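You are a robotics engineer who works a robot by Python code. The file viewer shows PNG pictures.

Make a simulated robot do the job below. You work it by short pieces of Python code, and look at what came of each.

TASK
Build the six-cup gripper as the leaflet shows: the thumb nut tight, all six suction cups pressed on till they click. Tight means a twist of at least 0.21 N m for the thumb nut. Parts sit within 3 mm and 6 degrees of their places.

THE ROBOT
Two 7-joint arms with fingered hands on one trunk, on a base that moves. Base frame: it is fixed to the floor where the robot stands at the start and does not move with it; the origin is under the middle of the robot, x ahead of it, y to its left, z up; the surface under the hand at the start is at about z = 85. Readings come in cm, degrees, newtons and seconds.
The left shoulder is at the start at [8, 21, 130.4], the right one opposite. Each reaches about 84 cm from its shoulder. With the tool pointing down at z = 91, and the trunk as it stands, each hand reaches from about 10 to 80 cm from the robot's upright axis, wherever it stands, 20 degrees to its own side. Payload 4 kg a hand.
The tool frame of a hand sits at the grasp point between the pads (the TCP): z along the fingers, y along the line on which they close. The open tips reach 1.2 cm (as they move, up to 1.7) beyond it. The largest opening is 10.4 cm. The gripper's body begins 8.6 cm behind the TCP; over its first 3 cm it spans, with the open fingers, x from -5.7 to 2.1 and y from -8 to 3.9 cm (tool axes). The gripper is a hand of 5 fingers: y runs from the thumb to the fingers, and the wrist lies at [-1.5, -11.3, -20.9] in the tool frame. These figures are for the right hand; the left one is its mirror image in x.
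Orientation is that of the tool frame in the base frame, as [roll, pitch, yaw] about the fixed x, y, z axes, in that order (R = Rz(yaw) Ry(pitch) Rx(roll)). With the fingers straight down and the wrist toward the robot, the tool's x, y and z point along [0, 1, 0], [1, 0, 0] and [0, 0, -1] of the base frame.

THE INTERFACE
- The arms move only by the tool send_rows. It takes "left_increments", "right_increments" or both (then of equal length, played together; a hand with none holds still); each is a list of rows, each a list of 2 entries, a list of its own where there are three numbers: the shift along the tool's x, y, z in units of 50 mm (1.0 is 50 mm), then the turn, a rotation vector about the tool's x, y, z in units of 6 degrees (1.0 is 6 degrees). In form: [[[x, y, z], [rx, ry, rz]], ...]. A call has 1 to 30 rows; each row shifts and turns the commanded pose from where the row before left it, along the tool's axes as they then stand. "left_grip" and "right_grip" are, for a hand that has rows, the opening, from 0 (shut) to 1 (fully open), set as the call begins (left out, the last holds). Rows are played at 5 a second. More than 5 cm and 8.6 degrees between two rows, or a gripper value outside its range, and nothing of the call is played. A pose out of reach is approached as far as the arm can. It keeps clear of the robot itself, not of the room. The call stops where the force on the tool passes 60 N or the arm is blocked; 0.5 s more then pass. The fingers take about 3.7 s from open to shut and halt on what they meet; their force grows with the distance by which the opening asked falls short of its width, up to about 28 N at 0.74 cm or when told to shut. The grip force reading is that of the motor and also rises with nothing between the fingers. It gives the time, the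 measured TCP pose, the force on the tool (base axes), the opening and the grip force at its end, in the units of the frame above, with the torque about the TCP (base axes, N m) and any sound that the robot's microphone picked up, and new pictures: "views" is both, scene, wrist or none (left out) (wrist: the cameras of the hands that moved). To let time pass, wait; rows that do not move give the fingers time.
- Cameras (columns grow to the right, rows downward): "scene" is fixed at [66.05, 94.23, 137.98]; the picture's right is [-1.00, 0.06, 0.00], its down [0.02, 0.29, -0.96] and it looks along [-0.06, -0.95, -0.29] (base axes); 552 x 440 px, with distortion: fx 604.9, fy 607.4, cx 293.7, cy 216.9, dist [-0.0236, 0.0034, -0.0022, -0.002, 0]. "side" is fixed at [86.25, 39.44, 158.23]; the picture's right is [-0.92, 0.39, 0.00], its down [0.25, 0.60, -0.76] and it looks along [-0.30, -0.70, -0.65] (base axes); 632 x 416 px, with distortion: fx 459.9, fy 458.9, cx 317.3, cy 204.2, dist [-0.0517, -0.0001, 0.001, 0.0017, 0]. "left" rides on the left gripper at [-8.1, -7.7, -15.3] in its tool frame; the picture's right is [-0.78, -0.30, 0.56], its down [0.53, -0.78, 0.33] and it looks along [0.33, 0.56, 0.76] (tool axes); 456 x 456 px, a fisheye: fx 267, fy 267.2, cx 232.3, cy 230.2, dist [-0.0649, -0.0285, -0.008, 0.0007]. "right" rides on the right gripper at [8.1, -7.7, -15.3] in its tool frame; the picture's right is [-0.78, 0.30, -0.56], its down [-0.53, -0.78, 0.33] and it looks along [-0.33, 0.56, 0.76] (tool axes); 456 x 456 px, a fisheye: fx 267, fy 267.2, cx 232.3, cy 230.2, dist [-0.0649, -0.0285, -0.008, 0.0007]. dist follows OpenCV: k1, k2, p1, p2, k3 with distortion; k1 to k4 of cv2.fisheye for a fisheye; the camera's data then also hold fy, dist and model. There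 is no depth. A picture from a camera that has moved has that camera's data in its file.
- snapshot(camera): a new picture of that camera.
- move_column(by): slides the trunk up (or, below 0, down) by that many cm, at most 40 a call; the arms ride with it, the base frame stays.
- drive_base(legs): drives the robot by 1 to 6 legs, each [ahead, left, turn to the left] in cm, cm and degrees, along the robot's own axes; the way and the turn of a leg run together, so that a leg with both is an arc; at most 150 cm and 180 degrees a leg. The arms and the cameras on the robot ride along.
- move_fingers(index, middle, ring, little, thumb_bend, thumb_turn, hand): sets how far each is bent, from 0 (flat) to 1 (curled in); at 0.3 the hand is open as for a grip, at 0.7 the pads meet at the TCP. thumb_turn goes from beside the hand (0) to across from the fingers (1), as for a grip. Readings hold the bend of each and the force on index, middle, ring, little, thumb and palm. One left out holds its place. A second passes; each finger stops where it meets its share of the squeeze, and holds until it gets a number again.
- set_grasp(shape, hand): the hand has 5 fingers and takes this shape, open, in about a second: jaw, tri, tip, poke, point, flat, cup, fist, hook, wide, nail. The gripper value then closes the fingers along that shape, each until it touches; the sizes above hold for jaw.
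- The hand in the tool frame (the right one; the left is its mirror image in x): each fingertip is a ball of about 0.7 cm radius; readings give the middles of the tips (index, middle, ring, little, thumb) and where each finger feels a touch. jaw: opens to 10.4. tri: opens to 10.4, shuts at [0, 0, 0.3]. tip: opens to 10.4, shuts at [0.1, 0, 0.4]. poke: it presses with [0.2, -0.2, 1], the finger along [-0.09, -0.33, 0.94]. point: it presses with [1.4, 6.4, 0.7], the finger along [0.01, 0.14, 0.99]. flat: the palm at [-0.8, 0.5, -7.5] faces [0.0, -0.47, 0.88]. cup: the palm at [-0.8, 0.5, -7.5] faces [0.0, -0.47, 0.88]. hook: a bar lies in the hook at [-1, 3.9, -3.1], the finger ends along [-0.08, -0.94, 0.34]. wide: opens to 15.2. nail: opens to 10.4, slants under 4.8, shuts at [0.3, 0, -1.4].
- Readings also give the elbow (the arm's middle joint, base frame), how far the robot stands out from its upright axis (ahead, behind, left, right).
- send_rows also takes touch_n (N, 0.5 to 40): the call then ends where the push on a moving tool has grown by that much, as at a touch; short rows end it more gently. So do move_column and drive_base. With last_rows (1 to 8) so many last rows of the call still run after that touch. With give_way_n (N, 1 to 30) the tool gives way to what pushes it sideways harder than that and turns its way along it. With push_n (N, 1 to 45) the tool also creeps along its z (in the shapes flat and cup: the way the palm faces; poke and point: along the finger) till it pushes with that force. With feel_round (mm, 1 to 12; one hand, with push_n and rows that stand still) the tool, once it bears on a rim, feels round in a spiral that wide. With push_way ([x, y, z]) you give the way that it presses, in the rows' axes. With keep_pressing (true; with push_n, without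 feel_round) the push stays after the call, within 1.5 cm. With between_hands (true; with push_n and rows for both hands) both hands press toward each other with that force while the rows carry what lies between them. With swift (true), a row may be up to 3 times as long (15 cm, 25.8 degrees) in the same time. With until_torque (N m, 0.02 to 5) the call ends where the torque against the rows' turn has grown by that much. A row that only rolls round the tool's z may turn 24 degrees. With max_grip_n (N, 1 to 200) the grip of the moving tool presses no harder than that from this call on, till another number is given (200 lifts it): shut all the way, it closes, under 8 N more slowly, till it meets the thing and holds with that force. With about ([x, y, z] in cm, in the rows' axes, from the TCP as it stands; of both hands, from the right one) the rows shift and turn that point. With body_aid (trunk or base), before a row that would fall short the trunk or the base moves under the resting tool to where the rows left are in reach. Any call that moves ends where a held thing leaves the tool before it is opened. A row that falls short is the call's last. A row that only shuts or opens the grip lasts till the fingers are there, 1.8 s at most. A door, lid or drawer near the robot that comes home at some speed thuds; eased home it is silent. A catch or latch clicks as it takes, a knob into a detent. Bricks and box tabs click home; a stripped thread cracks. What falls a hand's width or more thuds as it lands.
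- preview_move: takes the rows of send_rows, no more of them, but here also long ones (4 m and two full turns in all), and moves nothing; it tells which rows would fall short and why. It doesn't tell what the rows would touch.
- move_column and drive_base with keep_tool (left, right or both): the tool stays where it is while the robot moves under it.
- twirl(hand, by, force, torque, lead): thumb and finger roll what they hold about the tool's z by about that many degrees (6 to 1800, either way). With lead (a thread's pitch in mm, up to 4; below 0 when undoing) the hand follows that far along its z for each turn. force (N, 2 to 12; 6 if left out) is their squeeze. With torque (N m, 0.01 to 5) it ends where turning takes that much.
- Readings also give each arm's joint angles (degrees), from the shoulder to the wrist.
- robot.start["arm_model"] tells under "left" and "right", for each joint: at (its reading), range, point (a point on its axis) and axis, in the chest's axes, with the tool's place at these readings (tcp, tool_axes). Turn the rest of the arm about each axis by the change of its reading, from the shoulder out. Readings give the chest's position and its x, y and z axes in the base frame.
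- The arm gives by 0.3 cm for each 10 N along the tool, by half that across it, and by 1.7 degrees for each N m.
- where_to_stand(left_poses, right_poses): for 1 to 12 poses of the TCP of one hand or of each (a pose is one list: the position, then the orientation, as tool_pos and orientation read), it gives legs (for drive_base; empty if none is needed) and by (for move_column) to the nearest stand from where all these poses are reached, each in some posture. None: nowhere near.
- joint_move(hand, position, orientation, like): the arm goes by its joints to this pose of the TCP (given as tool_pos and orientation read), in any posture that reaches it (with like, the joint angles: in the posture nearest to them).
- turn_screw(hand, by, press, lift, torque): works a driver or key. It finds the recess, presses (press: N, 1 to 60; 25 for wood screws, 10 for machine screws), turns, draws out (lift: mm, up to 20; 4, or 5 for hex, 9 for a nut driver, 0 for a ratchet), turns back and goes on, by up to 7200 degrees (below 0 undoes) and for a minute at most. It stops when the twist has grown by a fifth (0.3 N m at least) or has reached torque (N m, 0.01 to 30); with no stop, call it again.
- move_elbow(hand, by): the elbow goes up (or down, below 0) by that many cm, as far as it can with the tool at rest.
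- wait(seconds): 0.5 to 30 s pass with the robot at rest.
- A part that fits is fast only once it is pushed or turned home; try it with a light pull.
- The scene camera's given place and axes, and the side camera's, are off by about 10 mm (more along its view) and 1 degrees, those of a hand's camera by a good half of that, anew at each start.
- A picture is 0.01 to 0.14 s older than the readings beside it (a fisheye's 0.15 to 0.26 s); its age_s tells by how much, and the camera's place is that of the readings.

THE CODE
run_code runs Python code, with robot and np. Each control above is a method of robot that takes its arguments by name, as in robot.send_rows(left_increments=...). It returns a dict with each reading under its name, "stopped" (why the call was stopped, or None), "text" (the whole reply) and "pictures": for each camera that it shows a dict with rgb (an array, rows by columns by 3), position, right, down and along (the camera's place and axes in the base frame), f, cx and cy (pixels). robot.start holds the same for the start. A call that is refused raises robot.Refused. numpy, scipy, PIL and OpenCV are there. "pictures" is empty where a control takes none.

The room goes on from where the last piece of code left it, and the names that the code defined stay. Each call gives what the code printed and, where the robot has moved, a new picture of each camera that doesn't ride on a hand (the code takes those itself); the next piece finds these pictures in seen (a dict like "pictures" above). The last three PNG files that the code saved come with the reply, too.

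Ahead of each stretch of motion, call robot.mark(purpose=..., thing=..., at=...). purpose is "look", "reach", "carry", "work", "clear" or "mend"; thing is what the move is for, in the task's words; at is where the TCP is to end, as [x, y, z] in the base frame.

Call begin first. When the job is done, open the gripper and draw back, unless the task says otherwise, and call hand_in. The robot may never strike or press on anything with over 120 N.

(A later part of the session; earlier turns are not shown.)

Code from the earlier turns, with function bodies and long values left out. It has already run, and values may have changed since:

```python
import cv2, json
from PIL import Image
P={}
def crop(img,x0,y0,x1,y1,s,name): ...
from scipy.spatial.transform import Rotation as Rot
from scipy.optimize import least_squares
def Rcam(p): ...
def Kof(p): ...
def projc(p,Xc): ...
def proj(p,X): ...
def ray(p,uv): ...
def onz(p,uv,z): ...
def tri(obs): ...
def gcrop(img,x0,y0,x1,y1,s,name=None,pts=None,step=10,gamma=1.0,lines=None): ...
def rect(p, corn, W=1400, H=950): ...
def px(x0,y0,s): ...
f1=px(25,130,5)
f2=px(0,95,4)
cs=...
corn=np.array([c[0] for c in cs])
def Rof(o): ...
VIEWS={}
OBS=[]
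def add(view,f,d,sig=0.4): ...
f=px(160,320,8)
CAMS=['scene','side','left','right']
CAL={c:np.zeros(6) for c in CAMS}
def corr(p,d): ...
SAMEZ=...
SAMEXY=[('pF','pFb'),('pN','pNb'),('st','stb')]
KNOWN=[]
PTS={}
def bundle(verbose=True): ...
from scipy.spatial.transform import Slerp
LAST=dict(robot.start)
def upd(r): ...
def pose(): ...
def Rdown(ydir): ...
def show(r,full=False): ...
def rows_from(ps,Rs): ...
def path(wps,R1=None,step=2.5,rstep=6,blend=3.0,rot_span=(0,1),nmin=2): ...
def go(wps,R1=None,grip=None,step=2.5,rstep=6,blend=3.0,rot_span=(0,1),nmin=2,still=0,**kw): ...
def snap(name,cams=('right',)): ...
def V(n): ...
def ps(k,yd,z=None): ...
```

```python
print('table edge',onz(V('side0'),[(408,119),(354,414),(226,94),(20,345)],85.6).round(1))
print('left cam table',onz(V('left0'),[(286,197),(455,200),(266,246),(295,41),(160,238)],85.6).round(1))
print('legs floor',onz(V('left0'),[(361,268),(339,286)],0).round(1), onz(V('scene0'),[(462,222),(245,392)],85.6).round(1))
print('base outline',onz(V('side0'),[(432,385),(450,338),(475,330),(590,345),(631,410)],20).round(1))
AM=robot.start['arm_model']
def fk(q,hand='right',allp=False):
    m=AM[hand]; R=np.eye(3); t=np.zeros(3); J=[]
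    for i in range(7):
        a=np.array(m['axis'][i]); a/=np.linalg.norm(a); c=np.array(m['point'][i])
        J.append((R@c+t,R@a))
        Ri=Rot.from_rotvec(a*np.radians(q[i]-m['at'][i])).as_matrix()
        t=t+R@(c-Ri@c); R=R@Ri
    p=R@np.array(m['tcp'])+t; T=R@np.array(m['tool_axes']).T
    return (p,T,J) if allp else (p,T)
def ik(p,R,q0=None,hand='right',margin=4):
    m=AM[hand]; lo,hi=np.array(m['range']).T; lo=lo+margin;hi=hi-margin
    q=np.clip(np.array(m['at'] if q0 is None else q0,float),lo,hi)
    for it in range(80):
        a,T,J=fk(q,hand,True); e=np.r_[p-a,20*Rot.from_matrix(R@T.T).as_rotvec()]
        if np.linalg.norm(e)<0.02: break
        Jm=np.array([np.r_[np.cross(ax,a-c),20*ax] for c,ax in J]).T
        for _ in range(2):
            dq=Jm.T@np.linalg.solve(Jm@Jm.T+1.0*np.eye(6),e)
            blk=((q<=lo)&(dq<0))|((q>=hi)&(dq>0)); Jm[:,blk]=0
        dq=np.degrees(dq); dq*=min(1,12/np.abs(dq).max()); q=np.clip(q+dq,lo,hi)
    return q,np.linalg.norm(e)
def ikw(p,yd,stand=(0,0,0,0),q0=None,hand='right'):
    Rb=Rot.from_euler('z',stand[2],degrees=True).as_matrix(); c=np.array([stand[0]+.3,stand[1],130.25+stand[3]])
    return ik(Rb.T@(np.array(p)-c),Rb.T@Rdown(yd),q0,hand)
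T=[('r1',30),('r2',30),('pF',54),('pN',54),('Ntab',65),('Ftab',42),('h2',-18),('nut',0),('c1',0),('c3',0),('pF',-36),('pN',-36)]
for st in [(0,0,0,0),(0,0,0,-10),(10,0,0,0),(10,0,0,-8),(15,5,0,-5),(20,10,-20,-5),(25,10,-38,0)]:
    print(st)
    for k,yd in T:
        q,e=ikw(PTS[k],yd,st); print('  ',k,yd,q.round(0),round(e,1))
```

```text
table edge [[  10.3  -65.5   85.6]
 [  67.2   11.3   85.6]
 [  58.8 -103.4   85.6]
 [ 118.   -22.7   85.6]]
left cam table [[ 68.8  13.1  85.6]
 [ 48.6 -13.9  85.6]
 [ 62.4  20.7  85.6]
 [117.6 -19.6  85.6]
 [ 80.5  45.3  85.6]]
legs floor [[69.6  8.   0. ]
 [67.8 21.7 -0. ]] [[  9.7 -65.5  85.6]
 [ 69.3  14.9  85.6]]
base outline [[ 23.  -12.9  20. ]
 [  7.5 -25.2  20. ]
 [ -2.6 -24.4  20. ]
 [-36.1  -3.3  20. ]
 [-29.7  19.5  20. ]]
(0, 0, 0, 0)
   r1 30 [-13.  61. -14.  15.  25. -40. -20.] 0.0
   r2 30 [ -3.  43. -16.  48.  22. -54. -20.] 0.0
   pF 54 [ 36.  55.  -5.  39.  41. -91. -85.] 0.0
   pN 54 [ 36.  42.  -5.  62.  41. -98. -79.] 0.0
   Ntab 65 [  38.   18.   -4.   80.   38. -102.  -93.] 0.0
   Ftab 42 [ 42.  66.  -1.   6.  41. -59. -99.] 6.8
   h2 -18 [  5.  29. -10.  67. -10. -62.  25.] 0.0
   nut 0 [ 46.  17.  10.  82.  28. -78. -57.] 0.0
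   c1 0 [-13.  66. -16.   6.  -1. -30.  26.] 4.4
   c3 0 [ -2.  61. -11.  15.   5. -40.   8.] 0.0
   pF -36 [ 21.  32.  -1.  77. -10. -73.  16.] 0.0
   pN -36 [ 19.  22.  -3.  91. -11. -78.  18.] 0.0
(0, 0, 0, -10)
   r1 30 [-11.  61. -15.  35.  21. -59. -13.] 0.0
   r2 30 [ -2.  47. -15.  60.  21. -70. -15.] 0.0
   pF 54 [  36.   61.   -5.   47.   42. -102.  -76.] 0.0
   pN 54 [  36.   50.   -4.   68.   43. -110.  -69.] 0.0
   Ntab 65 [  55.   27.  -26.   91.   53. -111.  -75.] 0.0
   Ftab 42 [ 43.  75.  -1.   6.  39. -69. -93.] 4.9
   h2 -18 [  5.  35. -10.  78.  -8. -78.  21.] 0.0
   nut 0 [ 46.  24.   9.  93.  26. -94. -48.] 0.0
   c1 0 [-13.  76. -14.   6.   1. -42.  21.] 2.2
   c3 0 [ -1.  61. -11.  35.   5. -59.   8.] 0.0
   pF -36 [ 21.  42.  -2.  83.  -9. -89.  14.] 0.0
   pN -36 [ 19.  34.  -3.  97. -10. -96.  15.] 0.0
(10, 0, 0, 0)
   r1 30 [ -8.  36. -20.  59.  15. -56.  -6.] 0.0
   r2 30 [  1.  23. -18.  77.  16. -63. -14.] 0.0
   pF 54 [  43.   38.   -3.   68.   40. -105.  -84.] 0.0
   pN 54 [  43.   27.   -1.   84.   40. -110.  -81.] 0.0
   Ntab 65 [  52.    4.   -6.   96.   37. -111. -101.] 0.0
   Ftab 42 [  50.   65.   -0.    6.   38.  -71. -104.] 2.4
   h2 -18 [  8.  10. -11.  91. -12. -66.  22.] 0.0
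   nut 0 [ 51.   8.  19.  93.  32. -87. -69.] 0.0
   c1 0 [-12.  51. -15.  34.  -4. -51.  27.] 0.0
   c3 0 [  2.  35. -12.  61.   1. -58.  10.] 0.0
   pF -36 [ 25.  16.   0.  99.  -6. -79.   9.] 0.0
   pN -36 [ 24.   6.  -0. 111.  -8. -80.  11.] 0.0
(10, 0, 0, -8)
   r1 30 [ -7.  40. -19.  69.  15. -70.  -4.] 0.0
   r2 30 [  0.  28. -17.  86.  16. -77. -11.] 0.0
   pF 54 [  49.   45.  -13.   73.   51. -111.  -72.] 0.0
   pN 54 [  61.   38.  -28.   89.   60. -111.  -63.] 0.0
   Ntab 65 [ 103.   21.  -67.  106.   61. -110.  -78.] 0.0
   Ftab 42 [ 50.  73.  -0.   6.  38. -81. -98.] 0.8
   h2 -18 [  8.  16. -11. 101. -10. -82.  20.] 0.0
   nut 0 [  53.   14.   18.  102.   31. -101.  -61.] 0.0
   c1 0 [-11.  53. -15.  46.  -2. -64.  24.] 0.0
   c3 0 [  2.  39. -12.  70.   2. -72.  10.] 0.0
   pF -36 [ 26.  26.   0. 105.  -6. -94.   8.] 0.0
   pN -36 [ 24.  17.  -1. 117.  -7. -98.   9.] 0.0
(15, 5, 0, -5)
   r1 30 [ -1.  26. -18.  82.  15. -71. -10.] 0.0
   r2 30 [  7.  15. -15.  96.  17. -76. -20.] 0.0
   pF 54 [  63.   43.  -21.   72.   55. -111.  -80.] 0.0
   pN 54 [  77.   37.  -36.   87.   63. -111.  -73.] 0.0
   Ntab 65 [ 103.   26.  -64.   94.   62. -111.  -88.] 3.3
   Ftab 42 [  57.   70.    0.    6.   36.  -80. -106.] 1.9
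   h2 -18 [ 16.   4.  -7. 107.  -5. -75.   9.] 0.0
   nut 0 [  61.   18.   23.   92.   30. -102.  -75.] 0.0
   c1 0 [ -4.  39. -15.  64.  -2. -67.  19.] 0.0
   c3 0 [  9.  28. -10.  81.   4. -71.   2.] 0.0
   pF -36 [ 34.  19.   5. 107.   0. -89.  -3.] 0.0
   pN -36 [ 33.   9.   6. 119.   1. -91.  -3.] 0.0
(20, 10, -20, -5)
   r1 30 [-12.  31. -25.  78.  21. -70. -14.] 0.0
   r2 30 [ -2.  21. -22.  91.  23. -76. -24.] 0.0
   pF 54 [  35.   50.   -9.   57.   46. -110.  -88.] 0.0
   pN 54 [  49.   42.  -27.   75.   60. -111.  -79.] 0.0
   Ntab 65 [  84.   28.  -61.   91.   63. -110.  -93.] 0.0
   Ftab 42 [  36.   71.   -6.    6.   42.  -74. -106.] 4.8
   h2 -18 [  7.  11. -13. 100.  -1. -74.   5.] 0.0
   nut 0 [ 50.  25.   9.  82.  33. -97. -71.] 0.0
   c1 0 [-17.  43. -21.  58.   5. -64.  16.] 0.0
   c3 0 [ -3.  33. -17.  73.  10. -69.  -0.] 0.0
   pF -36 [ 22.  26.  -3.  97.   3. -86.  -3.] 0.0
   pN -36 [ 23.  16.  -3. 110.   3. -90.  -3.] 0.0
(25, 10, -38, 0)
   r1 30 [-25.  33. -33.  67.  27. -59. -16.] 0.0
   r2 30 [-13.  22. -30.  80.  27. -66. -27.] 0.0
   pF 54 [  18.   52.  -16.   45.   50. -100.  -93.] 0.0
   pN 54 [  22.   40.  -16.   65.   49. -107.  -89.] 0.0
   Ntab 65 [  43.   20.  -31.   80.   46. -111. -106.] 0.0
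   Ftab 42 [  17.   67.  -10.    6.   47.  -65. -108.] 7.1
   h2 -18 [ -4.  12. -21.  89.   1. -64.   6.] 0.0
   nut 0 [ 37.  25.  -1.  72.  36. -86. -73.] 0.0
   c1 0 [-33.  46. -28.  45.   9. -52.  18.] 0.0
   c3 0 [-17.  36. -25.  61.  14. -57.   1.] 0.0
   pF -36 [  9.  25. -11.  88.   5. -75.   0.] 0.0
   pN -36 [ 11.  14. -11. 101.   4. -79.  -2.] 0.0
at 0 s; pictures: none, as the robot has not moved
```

```python
T=[('r1',54,0),('r2',54,0),('pF',54,2),('pN',54,2),('pN',54,6),('Ntab',65,0),('Ntab',60,12),('Ftab',42,0),('Ftab',42,12),('h2',-18,0),('nut',0,0),('c1',0,0),('c1',-20,0),('c5',-20,0),('pF',-20,4),('pN',-20,4)]
for st in [(8,-9,20,0),(6,-10,20,0),(5,-11,20,0),(6,-12,20,3)]:
    print(st)
    for k,yd,dz in T:
        q,e=ikw(PTS[k]+[0,0,dz],yd,st); print('  ',k,yd,dz,q.round(0),round(e,1))
```

```text
(8, -9, 20, 0)
   r1 54 0 [  7.  34. -14.  60.  27. -62. -32.] 0.0
   r2 54 0 [ 14.  21. -12.  78.  26. -69. -38.] 0.0
   pF 54 2 [  65.   28.   -7.   88.   43. -111.  -75.] 0.0
   pN 54 2 [  82.   19.  -26.  102.   49. -111.  -70.] 0.0
   pN 54 6 [  91.   27.  -39.  105.   59. -111.  -59.] 0.0
   Ntab 65 0 [  42.  -11.   22.  108.   41. -107.  -99.] 0.0
   Ntab 60 12 [ -29.  -21.   86.  125.   64. -111.  -65.] 0.0
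   Ftab 42 0 [ 68.  51.   9.  30.  30. -86. -99.] 0.0
   Ftab 42 12 [  67.   55.    8.   48.   31. -103.  -87.] 0.0
   h2 -18 0 [ 14.   2.  -6.  99. -19. -69.  32.] 0.0
   nut 0 0 [ 51.  -6.  40. 105.  38. -87. -68.] 0.0
   c1 0 0 [  0.  44. -10.  46. -12. -57.  33.] 0.0
   c1 -20 0 [ -5.  49. -10.  38. -24. -64.  59.] 0.0
   c5 -20 0 [  1.  16. -12.  86. -25. -78.  50.] 0.0
   pF -20 4 [ 38.  10.  10. 115.   3. -89.  -7.] 0.0
   pN -20 4 [ 35.  -1.   9. 127.   3. -89.  -4.] 0.0
(6, -10, 20, 0)
   r1 54 0 [  5.  39. -14.  53.  28. -59. -33.] 0.0
   r2 54 0 [ 13.  26. -13.  73.  27. -68. -37.] 0.0
   pF 54 2 [  54.   29.    4.   86.   38. -111.  -76.] 0.0
   pN 54 2 [  67.   19.  -12.  100.   45. -111.  -70.] 0.0
   pN 54 6 [  81.   27.  -30.  102.   55. -111.  -59.] 0.0
   Ntab 65 0 [  41.   -9.   18.  107.   40. -105.  -95.] 0.0
   Ntab 60 12 [ -39.  -18.   92.  124.   61. -111.  -63.] 0.0
   Ftab 42 0 [ 66.  53.   8.  27.  30. -83. -97.] 0.0
   Ftab 42 12 [  65.   56.    7.   45.   32. -100.  -85.] 0.0
   h2 -18 0 [ 13.   6.  -7.  95. -19. -70.  33.] 0.0
   nut 0 0 [ 50.  -6.  36. 105.  37. -84. -64.] 0.0
   c1 0 0 [ -1.  50. -10.  36. -12. -53.  34.] 0.0
   c1 -20 0 [ -6.  55. -10.  26. -24. -60.  61.] 0.0
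   c5 -20 0 [  1.  20. -11.  81. -25. -77.  51.] 0.0
   pF -20 4 [ 36.  12.   8. 113.   1. -88.  -4.] 0.0
   pN -20 4 [ 33.   2.   7. 124.  -0. -89.  -0.] 0.0
(5, -11, 20, 0)
   r1 54 0 [  4.  42. -14.  48.  29. -57. -33.] 0.0
   r2 54 0 [ 11.  28. -13.  70.  27. -66. -36.] 0.0
   pF 54 2 [  51.   29.    6.   85.   37. -110.  -76.] 0.0
   pN 54 2 [  58.   19.   -4.   99.   42. -111.  -70.] 0.0
   pN 54 6 [  76.   26.  -26.  102.   53. -111.  -59.] 0.0
   Ntab 65 0 [  40.   -8.   16.  107.   40. -103.  -93.] 0.0
   Ntab 60 12 [ -43.  -16.   94.  124.   58. -111.  -62.] 0.0
   Ftab 42 0 [ 64.  53.   8.  27.  31. -82. -96.] 0.0
   Ftab 42 12 [ 64.  56.   7.  46.  32. -99. -84.] 0.0
   h2 -18 0 [ 12.   8.  -7.  93. -19. -70.  35.] 0.0
   nut 0 0 [ 49.  -7.  33. 106.  36. -82. -61.] 0.0
   c1 0 0 [ -2.  53. -10.  30. -12. -51.  35.] 0.0
   c1 -20 0 [ -7.  60. -10.  17. -24. -56.  64.] 0.0
   c5 -20 0 [ -0.  23. -11.  78. -25. -77.  52.] 0.0
   pF -20 4 [ 35.  13.   7. 112.  -1. -88.  -2.] 0.0
   pN -20 4 [ 32.   3.   5. 123.  -2. -89.   2.] 0.0
(6, -12, 20, 3)
   r1 54 0 [  3.  41. -15.  45.  29. -52. -34.] 0.0
   r2 54 0 [ 10.  26. -14.  67.  27. -61. -37.] 0.0
   pF 54 2 [  50.   25.    6.   86.   36. -107.  -78.] 0.0
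   pN 54 2 [  47.   14.    8.   99.   37. -109.  -76.] 0.0
   pN 54 6 [  66.   19.  -14.  103.   45. -111.  -66.] 0.0
   Ntab 65 0 [ 37. -13.  17. 104.  40. -97. -95.] 0.0
   Ntab 60 12 [  -2.  -10.   55.  123.   49. -111.  -72.] 0.0
   Ftab 42 0 [ 64.  50.   9.  27.  31. -80. -98.] 0.0
   Ftab 42 12 [ 63.  51.   7.  49.  31. -98. -85.] 0.0
   h2 -18 0 [ 11.   6.  -8.  90. -22. -66.  39.] 0.0
   nut 0 0 [ 45. -13.  35. 103.  39. -74. -63.] 0.0
   c1 0 0 [ -4.  53. -11.  25. -14. -46.  40.] 0.0
   c1 -20 0 [ -9.  62. -11.   8. -26. -51.  69.] 0.0
   c5 -20 0 [ -2.  21. -12.  75. -26. -73.  57.] 0.0
   pF -20 4 [ 34.   7.   6. 111.  -1. -82.  -0.] 0.0
   pN -20 4 [ 30.  -4.   5. 122.  -3. -81.   5.] 0.0
at 0 s; pictures: none, as the robot has not moved
```

```python
T=[('r1',45,0),('pN',54,3),('pF',54,3),('Ntab',65,0),('Ntab',58,10),('Ftab',42,-.3),('c1',10,-.5)]
for st in [(10,-8,20,4),(10,-8,20,6),(11,-7,20,7),(9,-9,25,5),(8,-9,30,6)]:
    print(st)
    for k,yd,dz in T:
        q,e=ikw(PTS[k]+[0,0,dz],yd,st); print('  ',k,yd,dz,q.round(0),round(e,1))
```

```text
(10, -8, 20, 4)
   r1 45 0 [  6.  27. -15.  63.  20. -55. -22.] 0.0
   pN 54 3 [  81.   14.  -20.  100.   45. -111.  -79.] 0.0
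   pF 54 3 [  62.   23.    1.   87.   39. -111.  -83.] 0.0
   Ntab 65 0 [  39.  -14.   27.  102.   41. -102. -106.] 0.0
   Ntab 58 10 [  18.  -15.   48.  120.   51. -111.  -85.] 0.0
   Ftab 42 -0.3 [  71.   52.   11.   20.   29.  -80. -106.] 0.0
   c1 10 -0.5 [  3.  38. -10.  47.  -5. -49.  19.] 0.0
(10, -8, 20, 6)
   r1 45 0 [  6.  27. -15.  60.  21. -51. -23.] 0.0
   pN 54 3 [  61.   11.    4.   98.   39. -111.  -85.] 0.0
   pF 54 3 [  56.   22.   10.   85.   35. -110.  -88.] 0.0
   Ntab 65 0 [  38.  -14.   27.   99.   41.  -98. -108.] 0.0
   Ntab 58 10 [  37.  -13.   32.  117.   46. -111.  -92.] 0.0
   Ftab 42 -0.3 [  72.   55.   11.   11.   29.  -75. -109.] 0.0
   c1 10 -0.5 [  3.  38. -10.  43.  -6. -45.  20.] 0.0
(11, -7, 20, 7)
   r1 45 0 [  7.  24. -15.  61.  21. -51. -25.] 0.0
   pN 54 3 [  64.   11.    4.   97.   38. -111.  -88.] 0.0
   pF 54 3 [  57.   22.   11.   84.   34. -110.  -91.] 0.0
   Ntab 65 0 [  38.  -14.   30.   96.   41.  -98. -112.] 0.0
   Ntab 58 10 [  38.  -14.   34.  115.   46. -111.  -95.] 0.0
   Ftab 42 -0.3 [  74.   57.   11.    6.   28.  -72. -112.] 0.2
   c1 10 -0.5 [  4.  35. -10.  46.  -6. -45.  19.] 0.0
(9, -9, 25, 5)
   r1 45 0 [ 10.  26. -13.  63.  19. -54. -24.] 0.0
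   pN 54 3 [  83.   12.  -14.  100.   43. -111.  -82.] 0.0
   pF 54 3 [  65.   23.    5.   86.   37. -111.  -86.] 0.0
   Ntab 65 0 [  39.  -15.   31.  100.   43. -100. -107.] 0.0
   Ntab 58 10 [  30.  -15.   43.  118.   50. -111.  -89.] 0.0
   Ftab 42 -0.3 [  76.   53.   13.   17.   26.  -78. -108.] 0.0
   c1 10 -0.5 [  8.  36.  -8.  47.  -6. -48.  18.] 0.0
(8, -9, 30, 6)
   r1 45 0 [ 15.  24. -10.  63.  20. -53. -27.] 0.0
   pN 54 3 [  87.   13.  -11.   97.   42. -111.  -85.] 0.0
   pF 54 3 [  70.   23.    8.   83.   36. -111.  -89.] 0.0
   Ntab 65 0 [  39.  -14.   37.   97.   43. -100. -110.] 0.0
   Ntab 58 10 [  31.  -14.   49.  115.   50. -111.  -92.] 0.0
   Ftab 42 -0.3 [  84.   58.   16.    6.   23.  -73. -112.] 0.3
   c1 10 -0.5 [ 13.  35.  -6.  48.  -6. -47.  16.] 0.0
at 0 s; pictures: none, as the robot has not moved
```

```python
def prev(seq,st):
    Rb=Rot.from_euler('z',st[2],degrees=True).as_matrix(); c=np.array([st[0],st[1],0])
    ps_=[Rb.T@(PTS[k]+[0,0,dz]-c) for k,yd,dz in seq]; Rs=[Rb.T@Rdown(yd) for k,yd,dz in seq]
    try: print(robot.preview_move(right_increments=rows_from(ps_,Rs))['text'])
    except robot.Refused as e: print('refused',e)
for st in [(7,-9.5,20),(9,-10,20)]:
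    print(st)
    prev([('r2',40,6),('r2',40,0),('r2',40,10),('pF',40,3),('pF',40,-2),('pF',40,3),('r1',40,10),('r1',40,0),('r1',40,10),('pN',40,3),('pN',40,-2),('pN',40,3),('Ftab',42,11),('Ftab',42,-.3),('Ftab',42,11),('pN',54,3),('pN',54,-1),('pN',54,3),('Ntab',60,10),('Ntab',65,0),('Ntab',60,10.5),('pF',54,3),('pF',54,-1)],st)
    prev([('pF',54,3),('h2',-18,8),('h2',-18,0),('h2',-18,8),('st',54,3),('nut',20,10),('nut',20,0),('nut',20,10),('st',20,3),('c1',0,10),('c1',0,-1),('c1',-20,-1),('c1',-20,12),('pF',-20,5)],st)
```

```text
(7, -9.5, 20)
every row is in reach
right fingertips at the last pose, as now bent (base frame): [[41.2, -42.8, 93.2], [42.2, -44.1, 93.1], [43.2, -45.6, 93.5], [43.8, -46.9, 95.4], [31.8, -49.8, 93.3]]
every row is in reach
right fingertips at the last pose, as now bent (base frame): [[41.6, -49.8, 99.2], [40.5, -51.2, 99.1], [39.4, -52.5, 99.5], [38.3, -53.5, 101.4], [32.2, -42.7, 99.3]]
(9, -10, 20)
every row is in reach
right fingertips at the last pose, as now bent (base frame): [[39.5, -41.6, 93.2], [40.5, -43.0, 93.1], [41.5, -44.4, 93.5], [42.1, -45.8, 95.4], [30.1, -48.7, 93.3]]
every row is in reach
right fingertips at the last pose, as now bent (base frame): [[39.8, -48.6, 99.2], [38.8, -50.0, 99.1], [37.7, -51.3, 99.5], [36.6, -52.3, 101.4], [30.5, -41.6, 99.3]]
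at 0 s; pictures: scene, side
```

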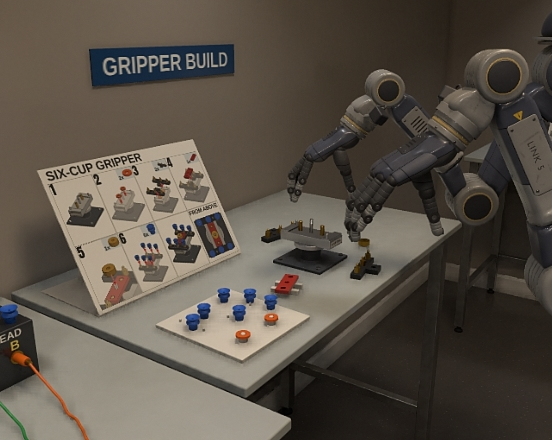

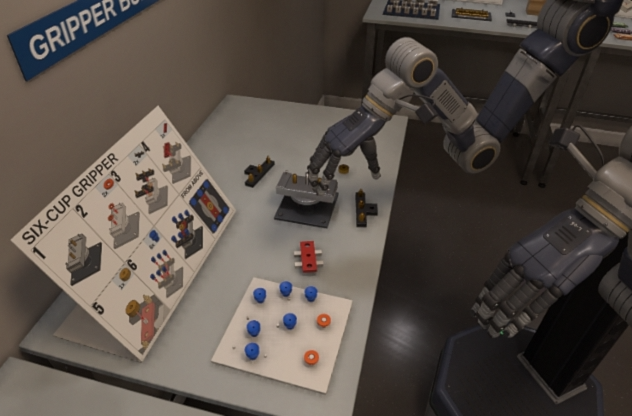

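```python
robot.mark(purpose='reach',thing='first orange seal ring',at=[66,-9.7,106])
r=upd(robot.drive_base(legs=[[6.2,-10.3,20]])); show(r,True)
r=upd(robot.set_grasp(shape='tip',hand='right')); show(r,True)
snap('1',('right','left','scene','side'))
gcrop(V('right1')['rgb'],0,0,456,456,3,'a.png',step=50,pts=proj(V('right1'),np.array(list(PTS.values()))))
gcrop(V('left1')['rgb'],0,0,456,456,2,'b.png',step=50)
```

```text
time: 2.1
right_tool_pos: [65.94, -10.11, 105.97]
right_orientation: [-179.9, -0.1, 109.5]
right_contact_force: [0.3, -0.3, -0.3]
right_wrist_torque: [0.03, 0.0, 0.02]
right_width: 10.35
right_grasp_force: 0.1
right_shape: jaw
right_bend: [0.3, 0.3, 0.3, 0.3, 0.3, 0.97]
right_finger forces: [0.0, 0.0, 0.0, 0.0, 0.0, 0.0]
right_fingertips: [[0.63, 5.78, 0.27], [-1.12, 5.98, 0.37], [-2.76, 5.98, 0.06], [-4.27, 5.74, -1.92], [0.03, -5.9, 0.15]]
right_joint angles: [9.1, 34.2, -9.6, 101.6, 5.0, -98.2, 3.1]
right_elbow: [37.35, -23.53, 104.26]
trunk travel left (down, up): [-67.9, 16.1]
robot x, y, heading: [7.45, -8.57, 19.5]
stands out: [61.9, 27.0, 27.9, 28.6]
chest position: [8.23, -8.87, 130.44]
chest axes: [[0.9425, 0.3341, -0.0028], [-0.3341, 0.9425, 0.0004], [0.0028, 0.0006, 1.0]]
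time: 3.0
right_tool_pos: [65.9, -10.09, 105.97]
right_orientation: [-179.9, 0.0, 109.5]
right_contact_force: [0.2, 0.0, 0.4]
right_wrist_torque: [0.04, -0.03, -0.01]
right_width: 9.91
right_grasp_force: 0.1
right_shape: tip
right_bend: [0.31, 0.9, 0.93, 0.92, 0.33, 0.97]
right_finger forces: [0.0, 0.0, 0.1, 0.0, 0.0, 0.0]
right_fingertips: [[-0.05, 5.76, 0.29], [-0.94, -0.41, -4.25], [-2.54, -0.63, -5.13], [-3.57, -0.88, -5.62], [0.03, -5.9, 0.15]]
right_joint angles: [9.1, 34.2, -9.6, 101.6, 5.0, -98.2, 3.1]
right_elbow: [37.35, -23.53, 104.26]
trunk travel left (down, up): [-67.9, 16.1]
robot x, y, heading: [7.45, -8.58, 19.5]
stands out: [61.0, 27.0, 27.9, 28.6]
chest position: [8.19, -8.86, 130.44]
chest axes: [[0.9425, 0.3342, -0.0025], [-0.3342, 0.9425, 0.0001], [0.0024, 0.0007, 1.0]]
at 3 s; pictures: scene, side, a.png, b.png
```

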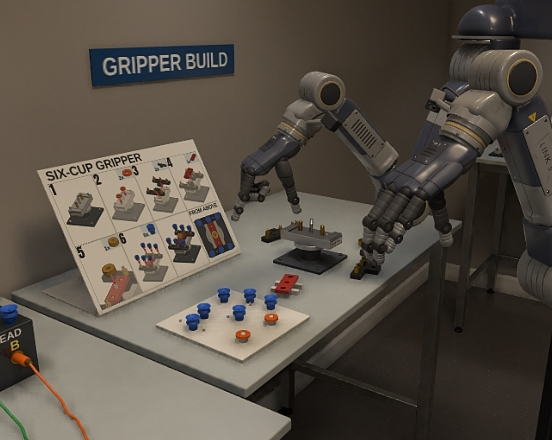

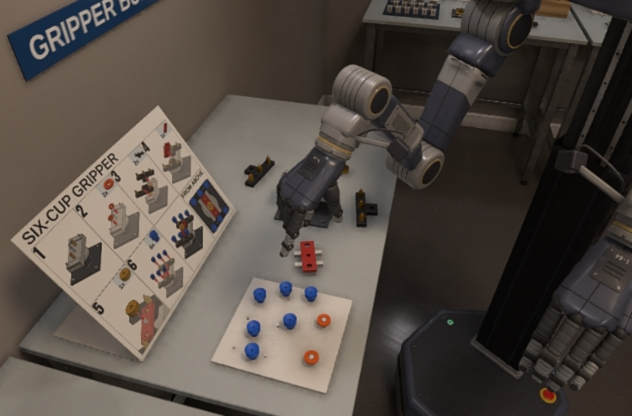

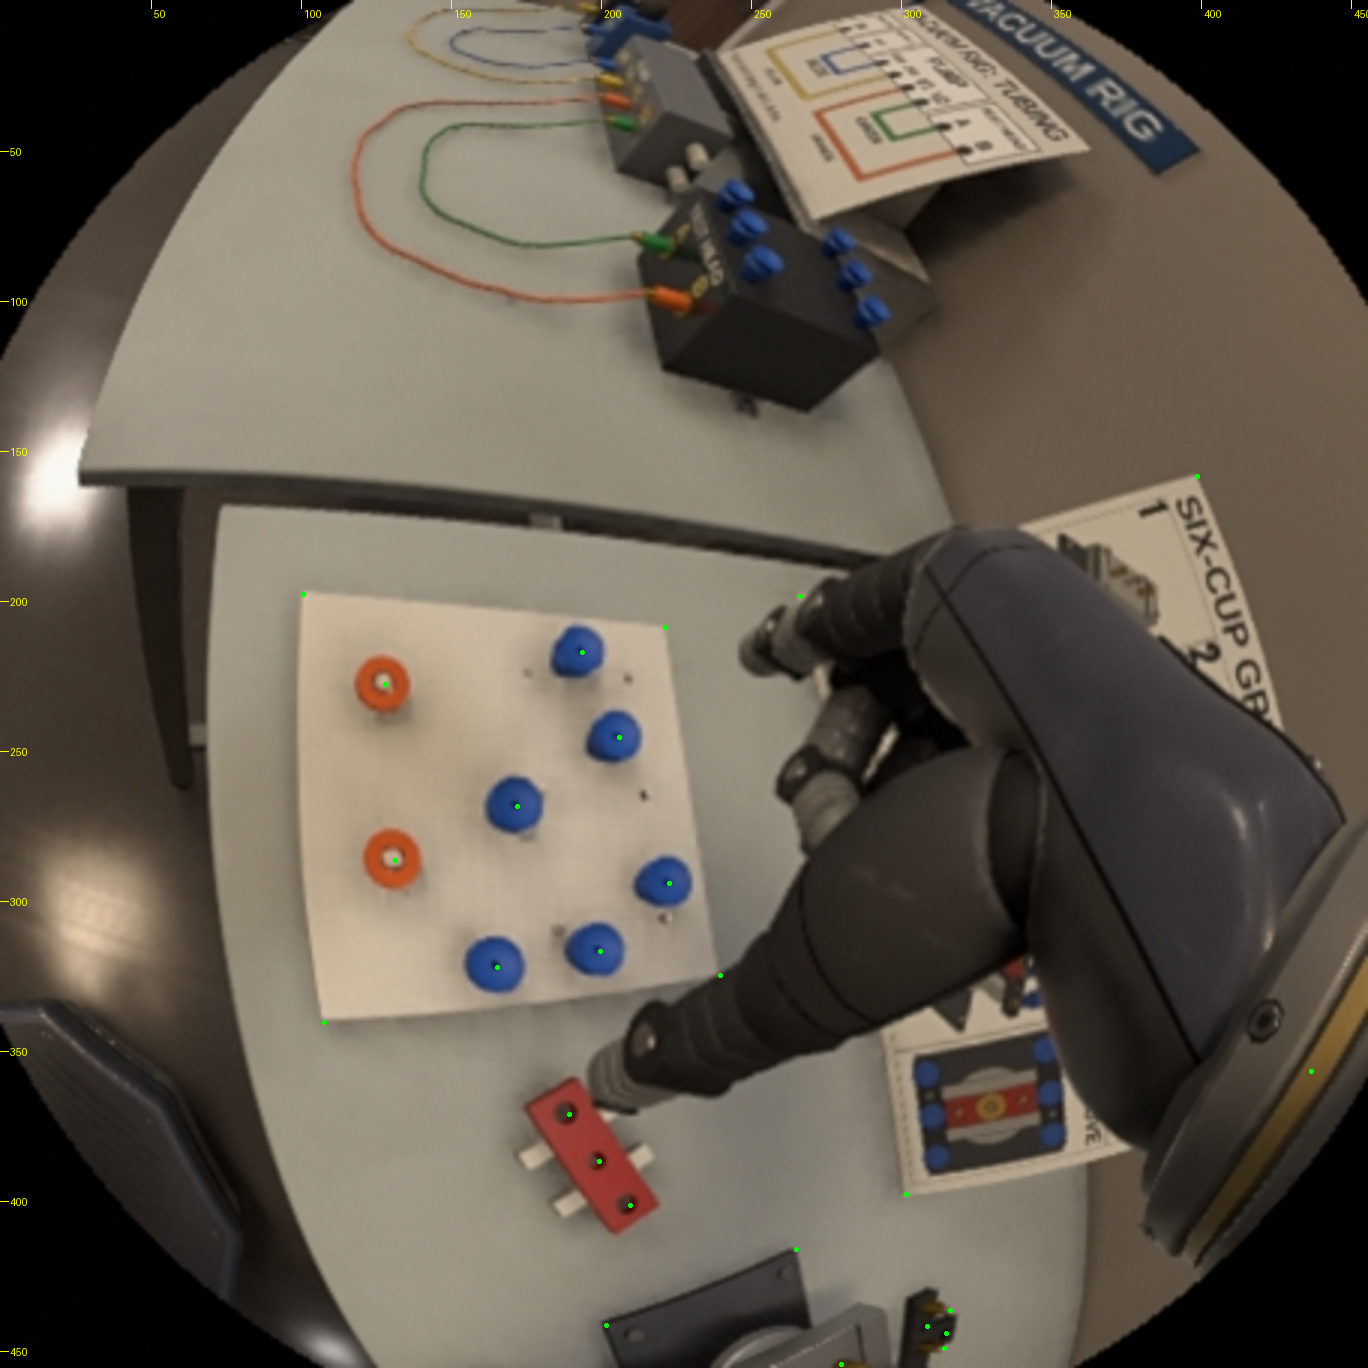

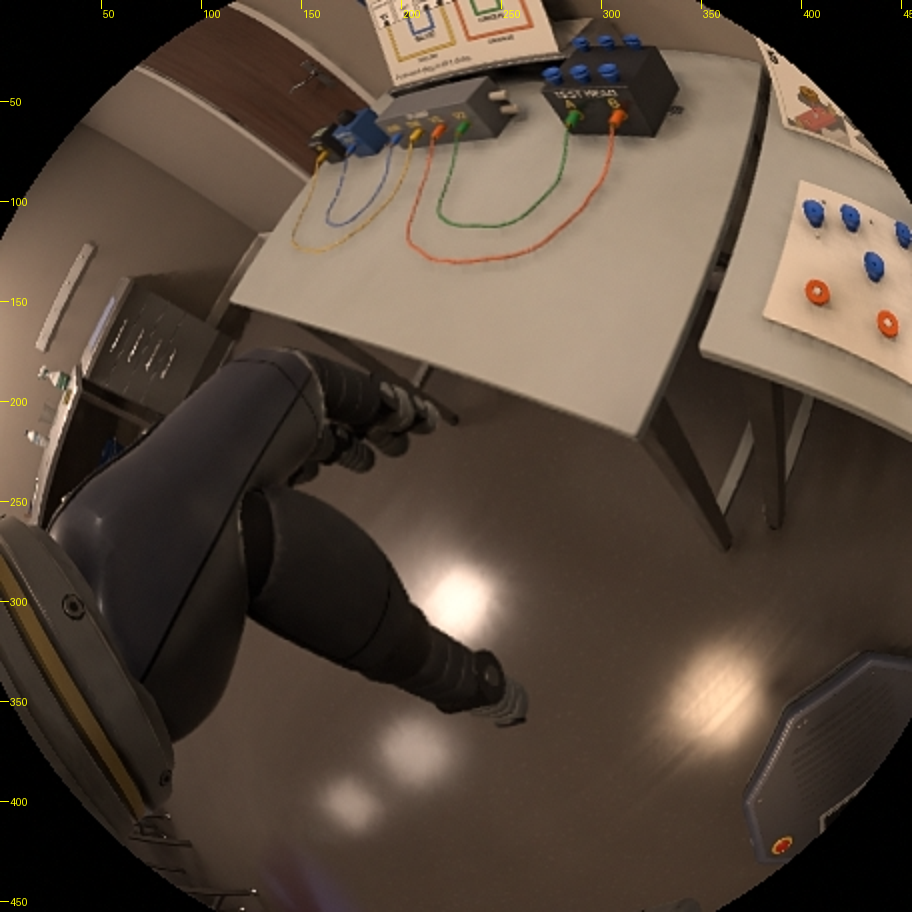

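```python
from scipy import ndimage as ndi
def blob(p,uv,kind,rad,search=4):
    a=np.asarray(p['rgb']).astype(float)
    ch={'cup':-a[...,2],'peg':a[...,2],'red':-(a[...,0]-a[...,1]*0.5),'dark':-a.mean(2),'bright':a.mean(2)}[kind]
    s=max(rad/1.414,0.8); L=-ndi.gaussian_laplace(ch,s)*s*s
    g=np.arange(-search,search+.01,.1); U,W=np.meshgrid(uv[0]+g,uv[1]+g)
    val=ndi.map_coordinates(L,[W,U],order=3); val[np.hypot(U-uv[0],W-uv[1])>search]=-1e9; i=np.argmax(val)
    return np.array([U.flat[i],W.flat[i]]),val.flat[i]
def edgepts(p,X,halfw=3,ch=None):
    a=np.asarray(p['rgb']).astype(float); ch=a[...,0] if ch is None else ch
    uv=proj(p,X); t=np.gradient(uv,axis=0); t/=np.linalg.norm(t,axis=1)[:,None]; n=np.c_[-t[:,1],t[:,0]]
    g=np.arange(-halfw,halfw+.01,.1); ch=ndi.gaussian_filter(ch,0.7)
    S=uv[:,None,:]+g[None,:,None]*n[:,None,:]
    val=ndi.map_coordinates(ch,[S[...,1],S[...,0]],order=3); d=np.abs(np.gradient(val,axis=1))
    i=d.argmax(1); return S[np.arange(len(S)),i]
def corner(p,k,nb):
    ns=[]
    for b in nb:
        d=PTS[b]-PTS[k]; d/=np.linalg.norm(d)
        e=edgepts(p,PTS[k]+np.linspace(.6,3.5,14)[:,None]*d); v=ray(p,e)
        ns.append(np.linalg.svd(v)[2][-1])
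    v=np.cross(*ns); v*=np.sign(v@p['along']); return proj(p,p['position']+v*30)[0]
NB=dict(A='BD',B='AC',C='BD',D='AC')
def auto(view,keys,commit=True):
    p=V(view); out={}
    for k in keys:
        uv=proj(p,PTS[k])[0]; sc=p['f']/np.linalg.norm(PTS[k]-p['position'])
        if k in NB: m=corner(p,k,NB[k]);q=0
        elif k[0]=='c': m,q=blob(p,uv,'cup',0.15*sc,3)
        elif k[0]=='r': m,q=blob(p,uv,'peg',0.38*sc)
        elif k[0]=='h': m,q=blob(p,uv,'red',0.45*sc)
        out[k]=m; print(k,(m-uv).round(1),round(q),end='; ')
    print()
    if commit:
        OBS[:]=[o for o in OBS if not(o[0]==view and o[1] in out)]; add(view,None,out,0.3)
    return out
cups=['c%d'%i for i in range(1,7)]
auto('right1',['A','B','C','D','r1','r2','h1','h2','h3']+cups)
auto('right0',['A','B','C','D','r1','r2']+cups)
auto('left1',['B','r1','r2'])
bundle(False)
for k in ['r1','r2','pF','pN','A']: print(k,PTS[k].round(2))
t=PTS['r2']+[0,0,5.5]
robot.mark(purpose='reach',thing='first orange seal ring',at=PTS['r2'].round(1).tolist())
r=go([t],Rdown(45),grip=0.42,step=2.2); show(r)
snap('2',('right','scene','side'))
gcrop(V('right2')['rgb'],0,0,456,456,3,'a.png',step=50,pts=proj(V('right2'),np.array(list(PTS.values()))))
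```

```text
A [-0.6 -0.1] 0; B [-0.3 -0.8] 0; C [-0.7 -0.8] 0; D [-0.2  1.6] 0; r1 [-0.6 -0.9] 69; r2 [-0.8 -0.8] 72; h1 [-1.1 -0.5] 48; h2 [-0.8 -0.4] 44; h3 [-1.2 -0.4] 47; c1 [-0.7 -0.7] 22; c2 [-1.  -0.5] 15; c3 [-0.9 -0.2] 21; c4 [-0.9 -1. ] 18; c5 [-0.9 -0.8] 32; c6 [-0.9 -0.7] 21; 
A [0. 0.] 0; B [-0.1  0.1] 0; C [-0.1  0.2] 0; D [0.  0.2] 0; r1 [0.1 0.2] 74; r2 [0.  0.2] 80; c1 [0.  0.3] 15; c2 [0.  0.2] 14; c3 [0.1 0.2] 13; c4 [0.  0.2] 20; c5 [0.1 0.1] 25; c6 [0.  0.1] 21; 
B [-0.8  0.5] 0; r1 [-0.7  0.4] 71; r2 [-0.6  0.3] 68; 
cost 29.9 368 [('right1', 'D', array([-0.4, -1.3]))]
scene [-0.51 -0.33 -0.36 -0.47 -0.28 -0.62] [0.4  0.39 0.72 0.13 0.22 0.14]
side [ 0.43 -0.04 -0.4   0.05  0.18 -0.42] [0.39 0.35 0.52 0.15 0.22 0.19]
left [ 0.11  0.35 -0.48 -0.49  0.4   0.28] [0.26 0.23 0.31 0.23 0.24 0.22]
right [-0.02  0.15  0.11  0.04 -0.24 -0.07] [0.26 0.22 0.34 0.17 0.18 0.18]
r1 [69.83  0.19 87.49]
r2 [64.81 -6.01 87.49]
pF [ 57.23 -40.85  94.47]
pN [ 52.43 -37.33  94.47]
A [86.05 -6.55 85.96]
time: 6.0
right_tool_pos: [64.63, -5.92, 93.15]
right_orientation: [179.8, 0.1, 134.9]
right_contact_force: [-0.3, 0.1, 0.2]
right_wrist_torque: [0.0, 0.0, -0.02]
right_width: 4.35
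right_grasp_force: 0.0
right_finger forces: [0.0, 0.0, 0.0, 0.1, 0.1, 0.1]
right_fingertips: [[-0.09, 2.96, 0.38], [-0.9, -0.41, -4.69], [-2.55, -0.75, -5.48], [-3.74, -0.83, -6.16], [0.0, -2.97, 0.33]]
right_joint angles: [11.1, 22.0, -11.6, 88.8, 19.2, -75.9, -23.3]
right joints allow a turn about the tool's z of: [180.0, -130.0]
trunk travel left (down, up): [-67.9, 16.1]
at 6 s; pictures: scene, side, a.png
```

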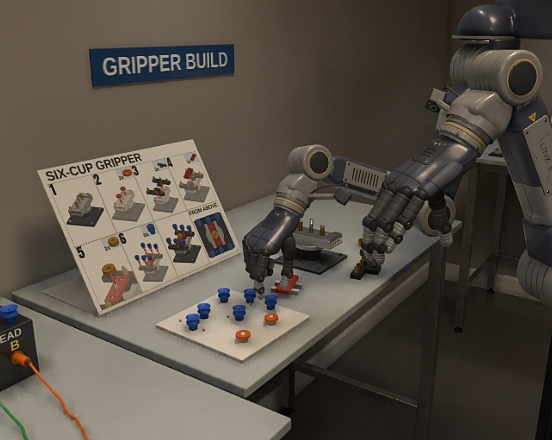

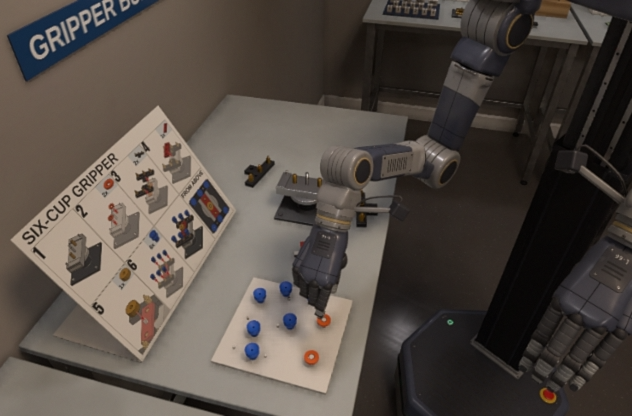

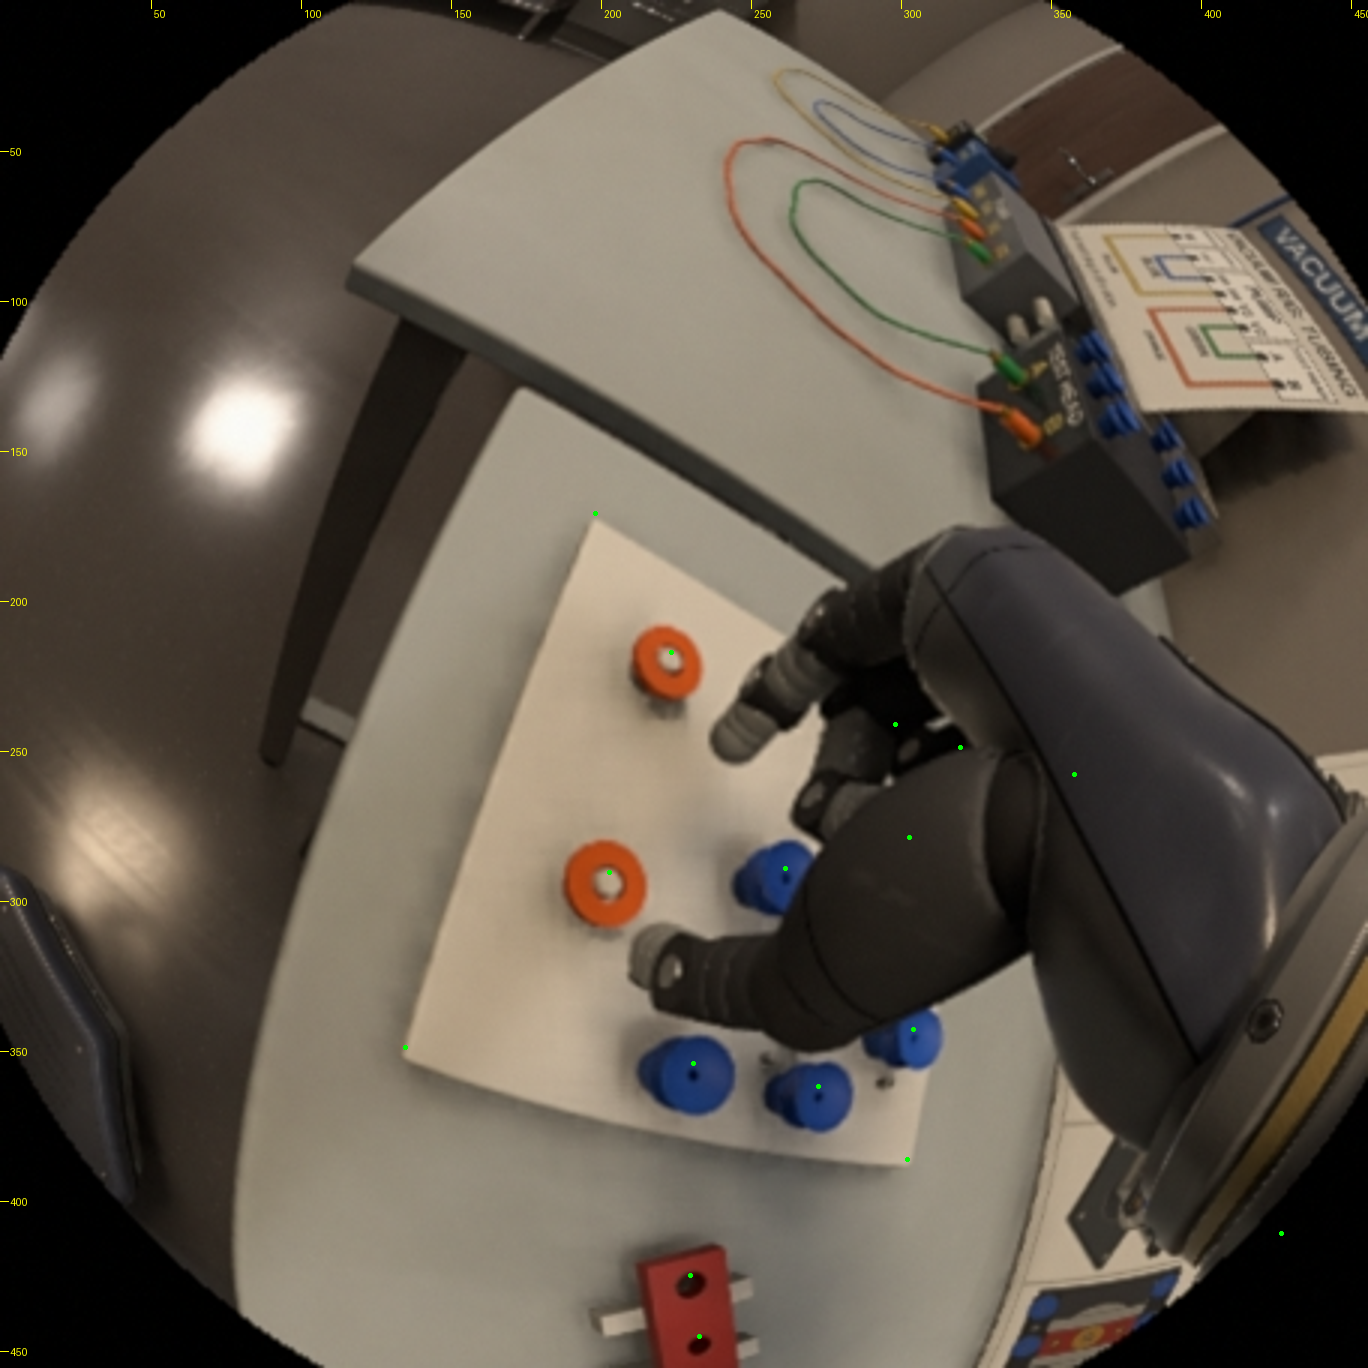

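```python
def auto(view,keys,commit=True,off=(0,0)):
    p=V(view); p=dict(p); p['cx']+=off[0]; p['cy']+=off[1]; out={}
    for k in keys:
        uv=proj(p,PTS[k])[0]; sc=p['f']/np.linalg.norm(PTS[k]-p['position'])
        if k in NB: m=corner(p,k,NB[k]);q=0
        elif k[0]=='c': m,q=blob(p,uv,'cup',0.15*sc,3)
        elif k[0]=='r': m,q=blob(p,uv,'peg',0.38*sc)
        elif k[0]=='h': m,q=blob(p,uv,'red',0.45*sc)
        out[k]=m; print(k,(m-uv+off).round(1),round(q),end='; ')
    print()
    if commit:
        OBS[:]=[o for o in OBS if not(o[0]==view and o[1] in out)]; add(view,None,out,0.3)
    return out
OBS[:]=[o for o in OBS if not(o[0]=='right1' and o[1]=='D')]
auto('right2',['B','C','D','r1','r2','h1','h2','c3','c4','c5','c6'],off=(0,3))
bundle(False)
for k in ['r1','r2','pF','pN','A']: print(k,PTS[k].round(2))
def tipsw():
    p,R=pose(); return p+np.array(LAST['right_fingertips'])@R.T
def ball(p,c,r=0.7):
    d=c-p['position']; d/=np.linalg.norm(d); a=np.cross(d,[0,0,1.]); a/=np.linalg.norm(a); b=np.cross(d,a); t=np.linspace(0,2*np.pi,40)
    return proj(p,c+r*(np.cos(t)[:,None]*a+np.sin(t)[:,None]*b))
def circ(p,c,r,n=40):
    t=np.linspace(0,2*np.pi,n); return proj(p,np.array(c)+r*np.c_[np.cos(t),np.sin(t),0*t])
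def around(view,c,half,s,name=None,lines=None,pts=None,gamma=0.7):
    p=V(view); u,v=np.round(proj(p,c)[0]).astype(int); print(view,'crop x0,y0,s',u-half,v-half,s)
    return gcrop(p['rgb'],u-half,v-half,u+half,v+half,s,name,lines=lines,pts=pts,gamma=gamma)
tw=tipsw(); ST={'2':dict(LAST)}
for v,n,h,s in [('right2','a.png',60,10),('scene2','b.png',35,14),('side2','c.png',35,14)]:
    around(v,pose()[0],h,s,n,lines=[ball(V(v),tw[i]) for i in (0,4)],gamma=0.6)
```

```text
B [-0.2  1.4] 0; C [-1.   3.5] 0; D [0.8 2. ] 0; r1 [-0.5  2.1] 75; r2 [-0.1  3.3] 72; h1 [-0.2  3.1] 52; h2 [0.  2.9] 43; c3 [0.3 2.9] 19; c4 [0.1 3.7] 26; c5 [0.  3.8] 35; c6 [0.  3.2] 24; 
cost 33.5 394 []
scene [-0.64 -0.41  0.28 -0.49 -0.3  -0.62] [0.37 0.37 0.45 0.12 0.2  0.14]
side [ 0.18 -0.21  0.04  0.    0.17 -0.44] [0.31 0.33 0.36 0.14 0.2  0.19]
left [ 0.41  0.08 -0.42 -0.47  0.44  0.27] [0.25 0.2  0.3  0.23 0.24 0.2 ]
right [ 0.25  0.25  0.43  0.05 -0.3  -0.06] [0.2  0.16 0.28 0.16 0.16 0.16]
r1 [69.95 -0.14 87.48]
r2 [64.96 -6.35 87.49]
pF [ 57.41 -41.08  94.43]
pN [ 52.62 -37.57  94.43]
A [86.13 -6.88 85.96]
right2 crop x0,y0,s 174 217 10
scene2 crop x0,y0,s 238 254 14
side2 crop x0,y0,s 292 266 14
at 6 s; pictures: a.png, b.png, c.png
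```

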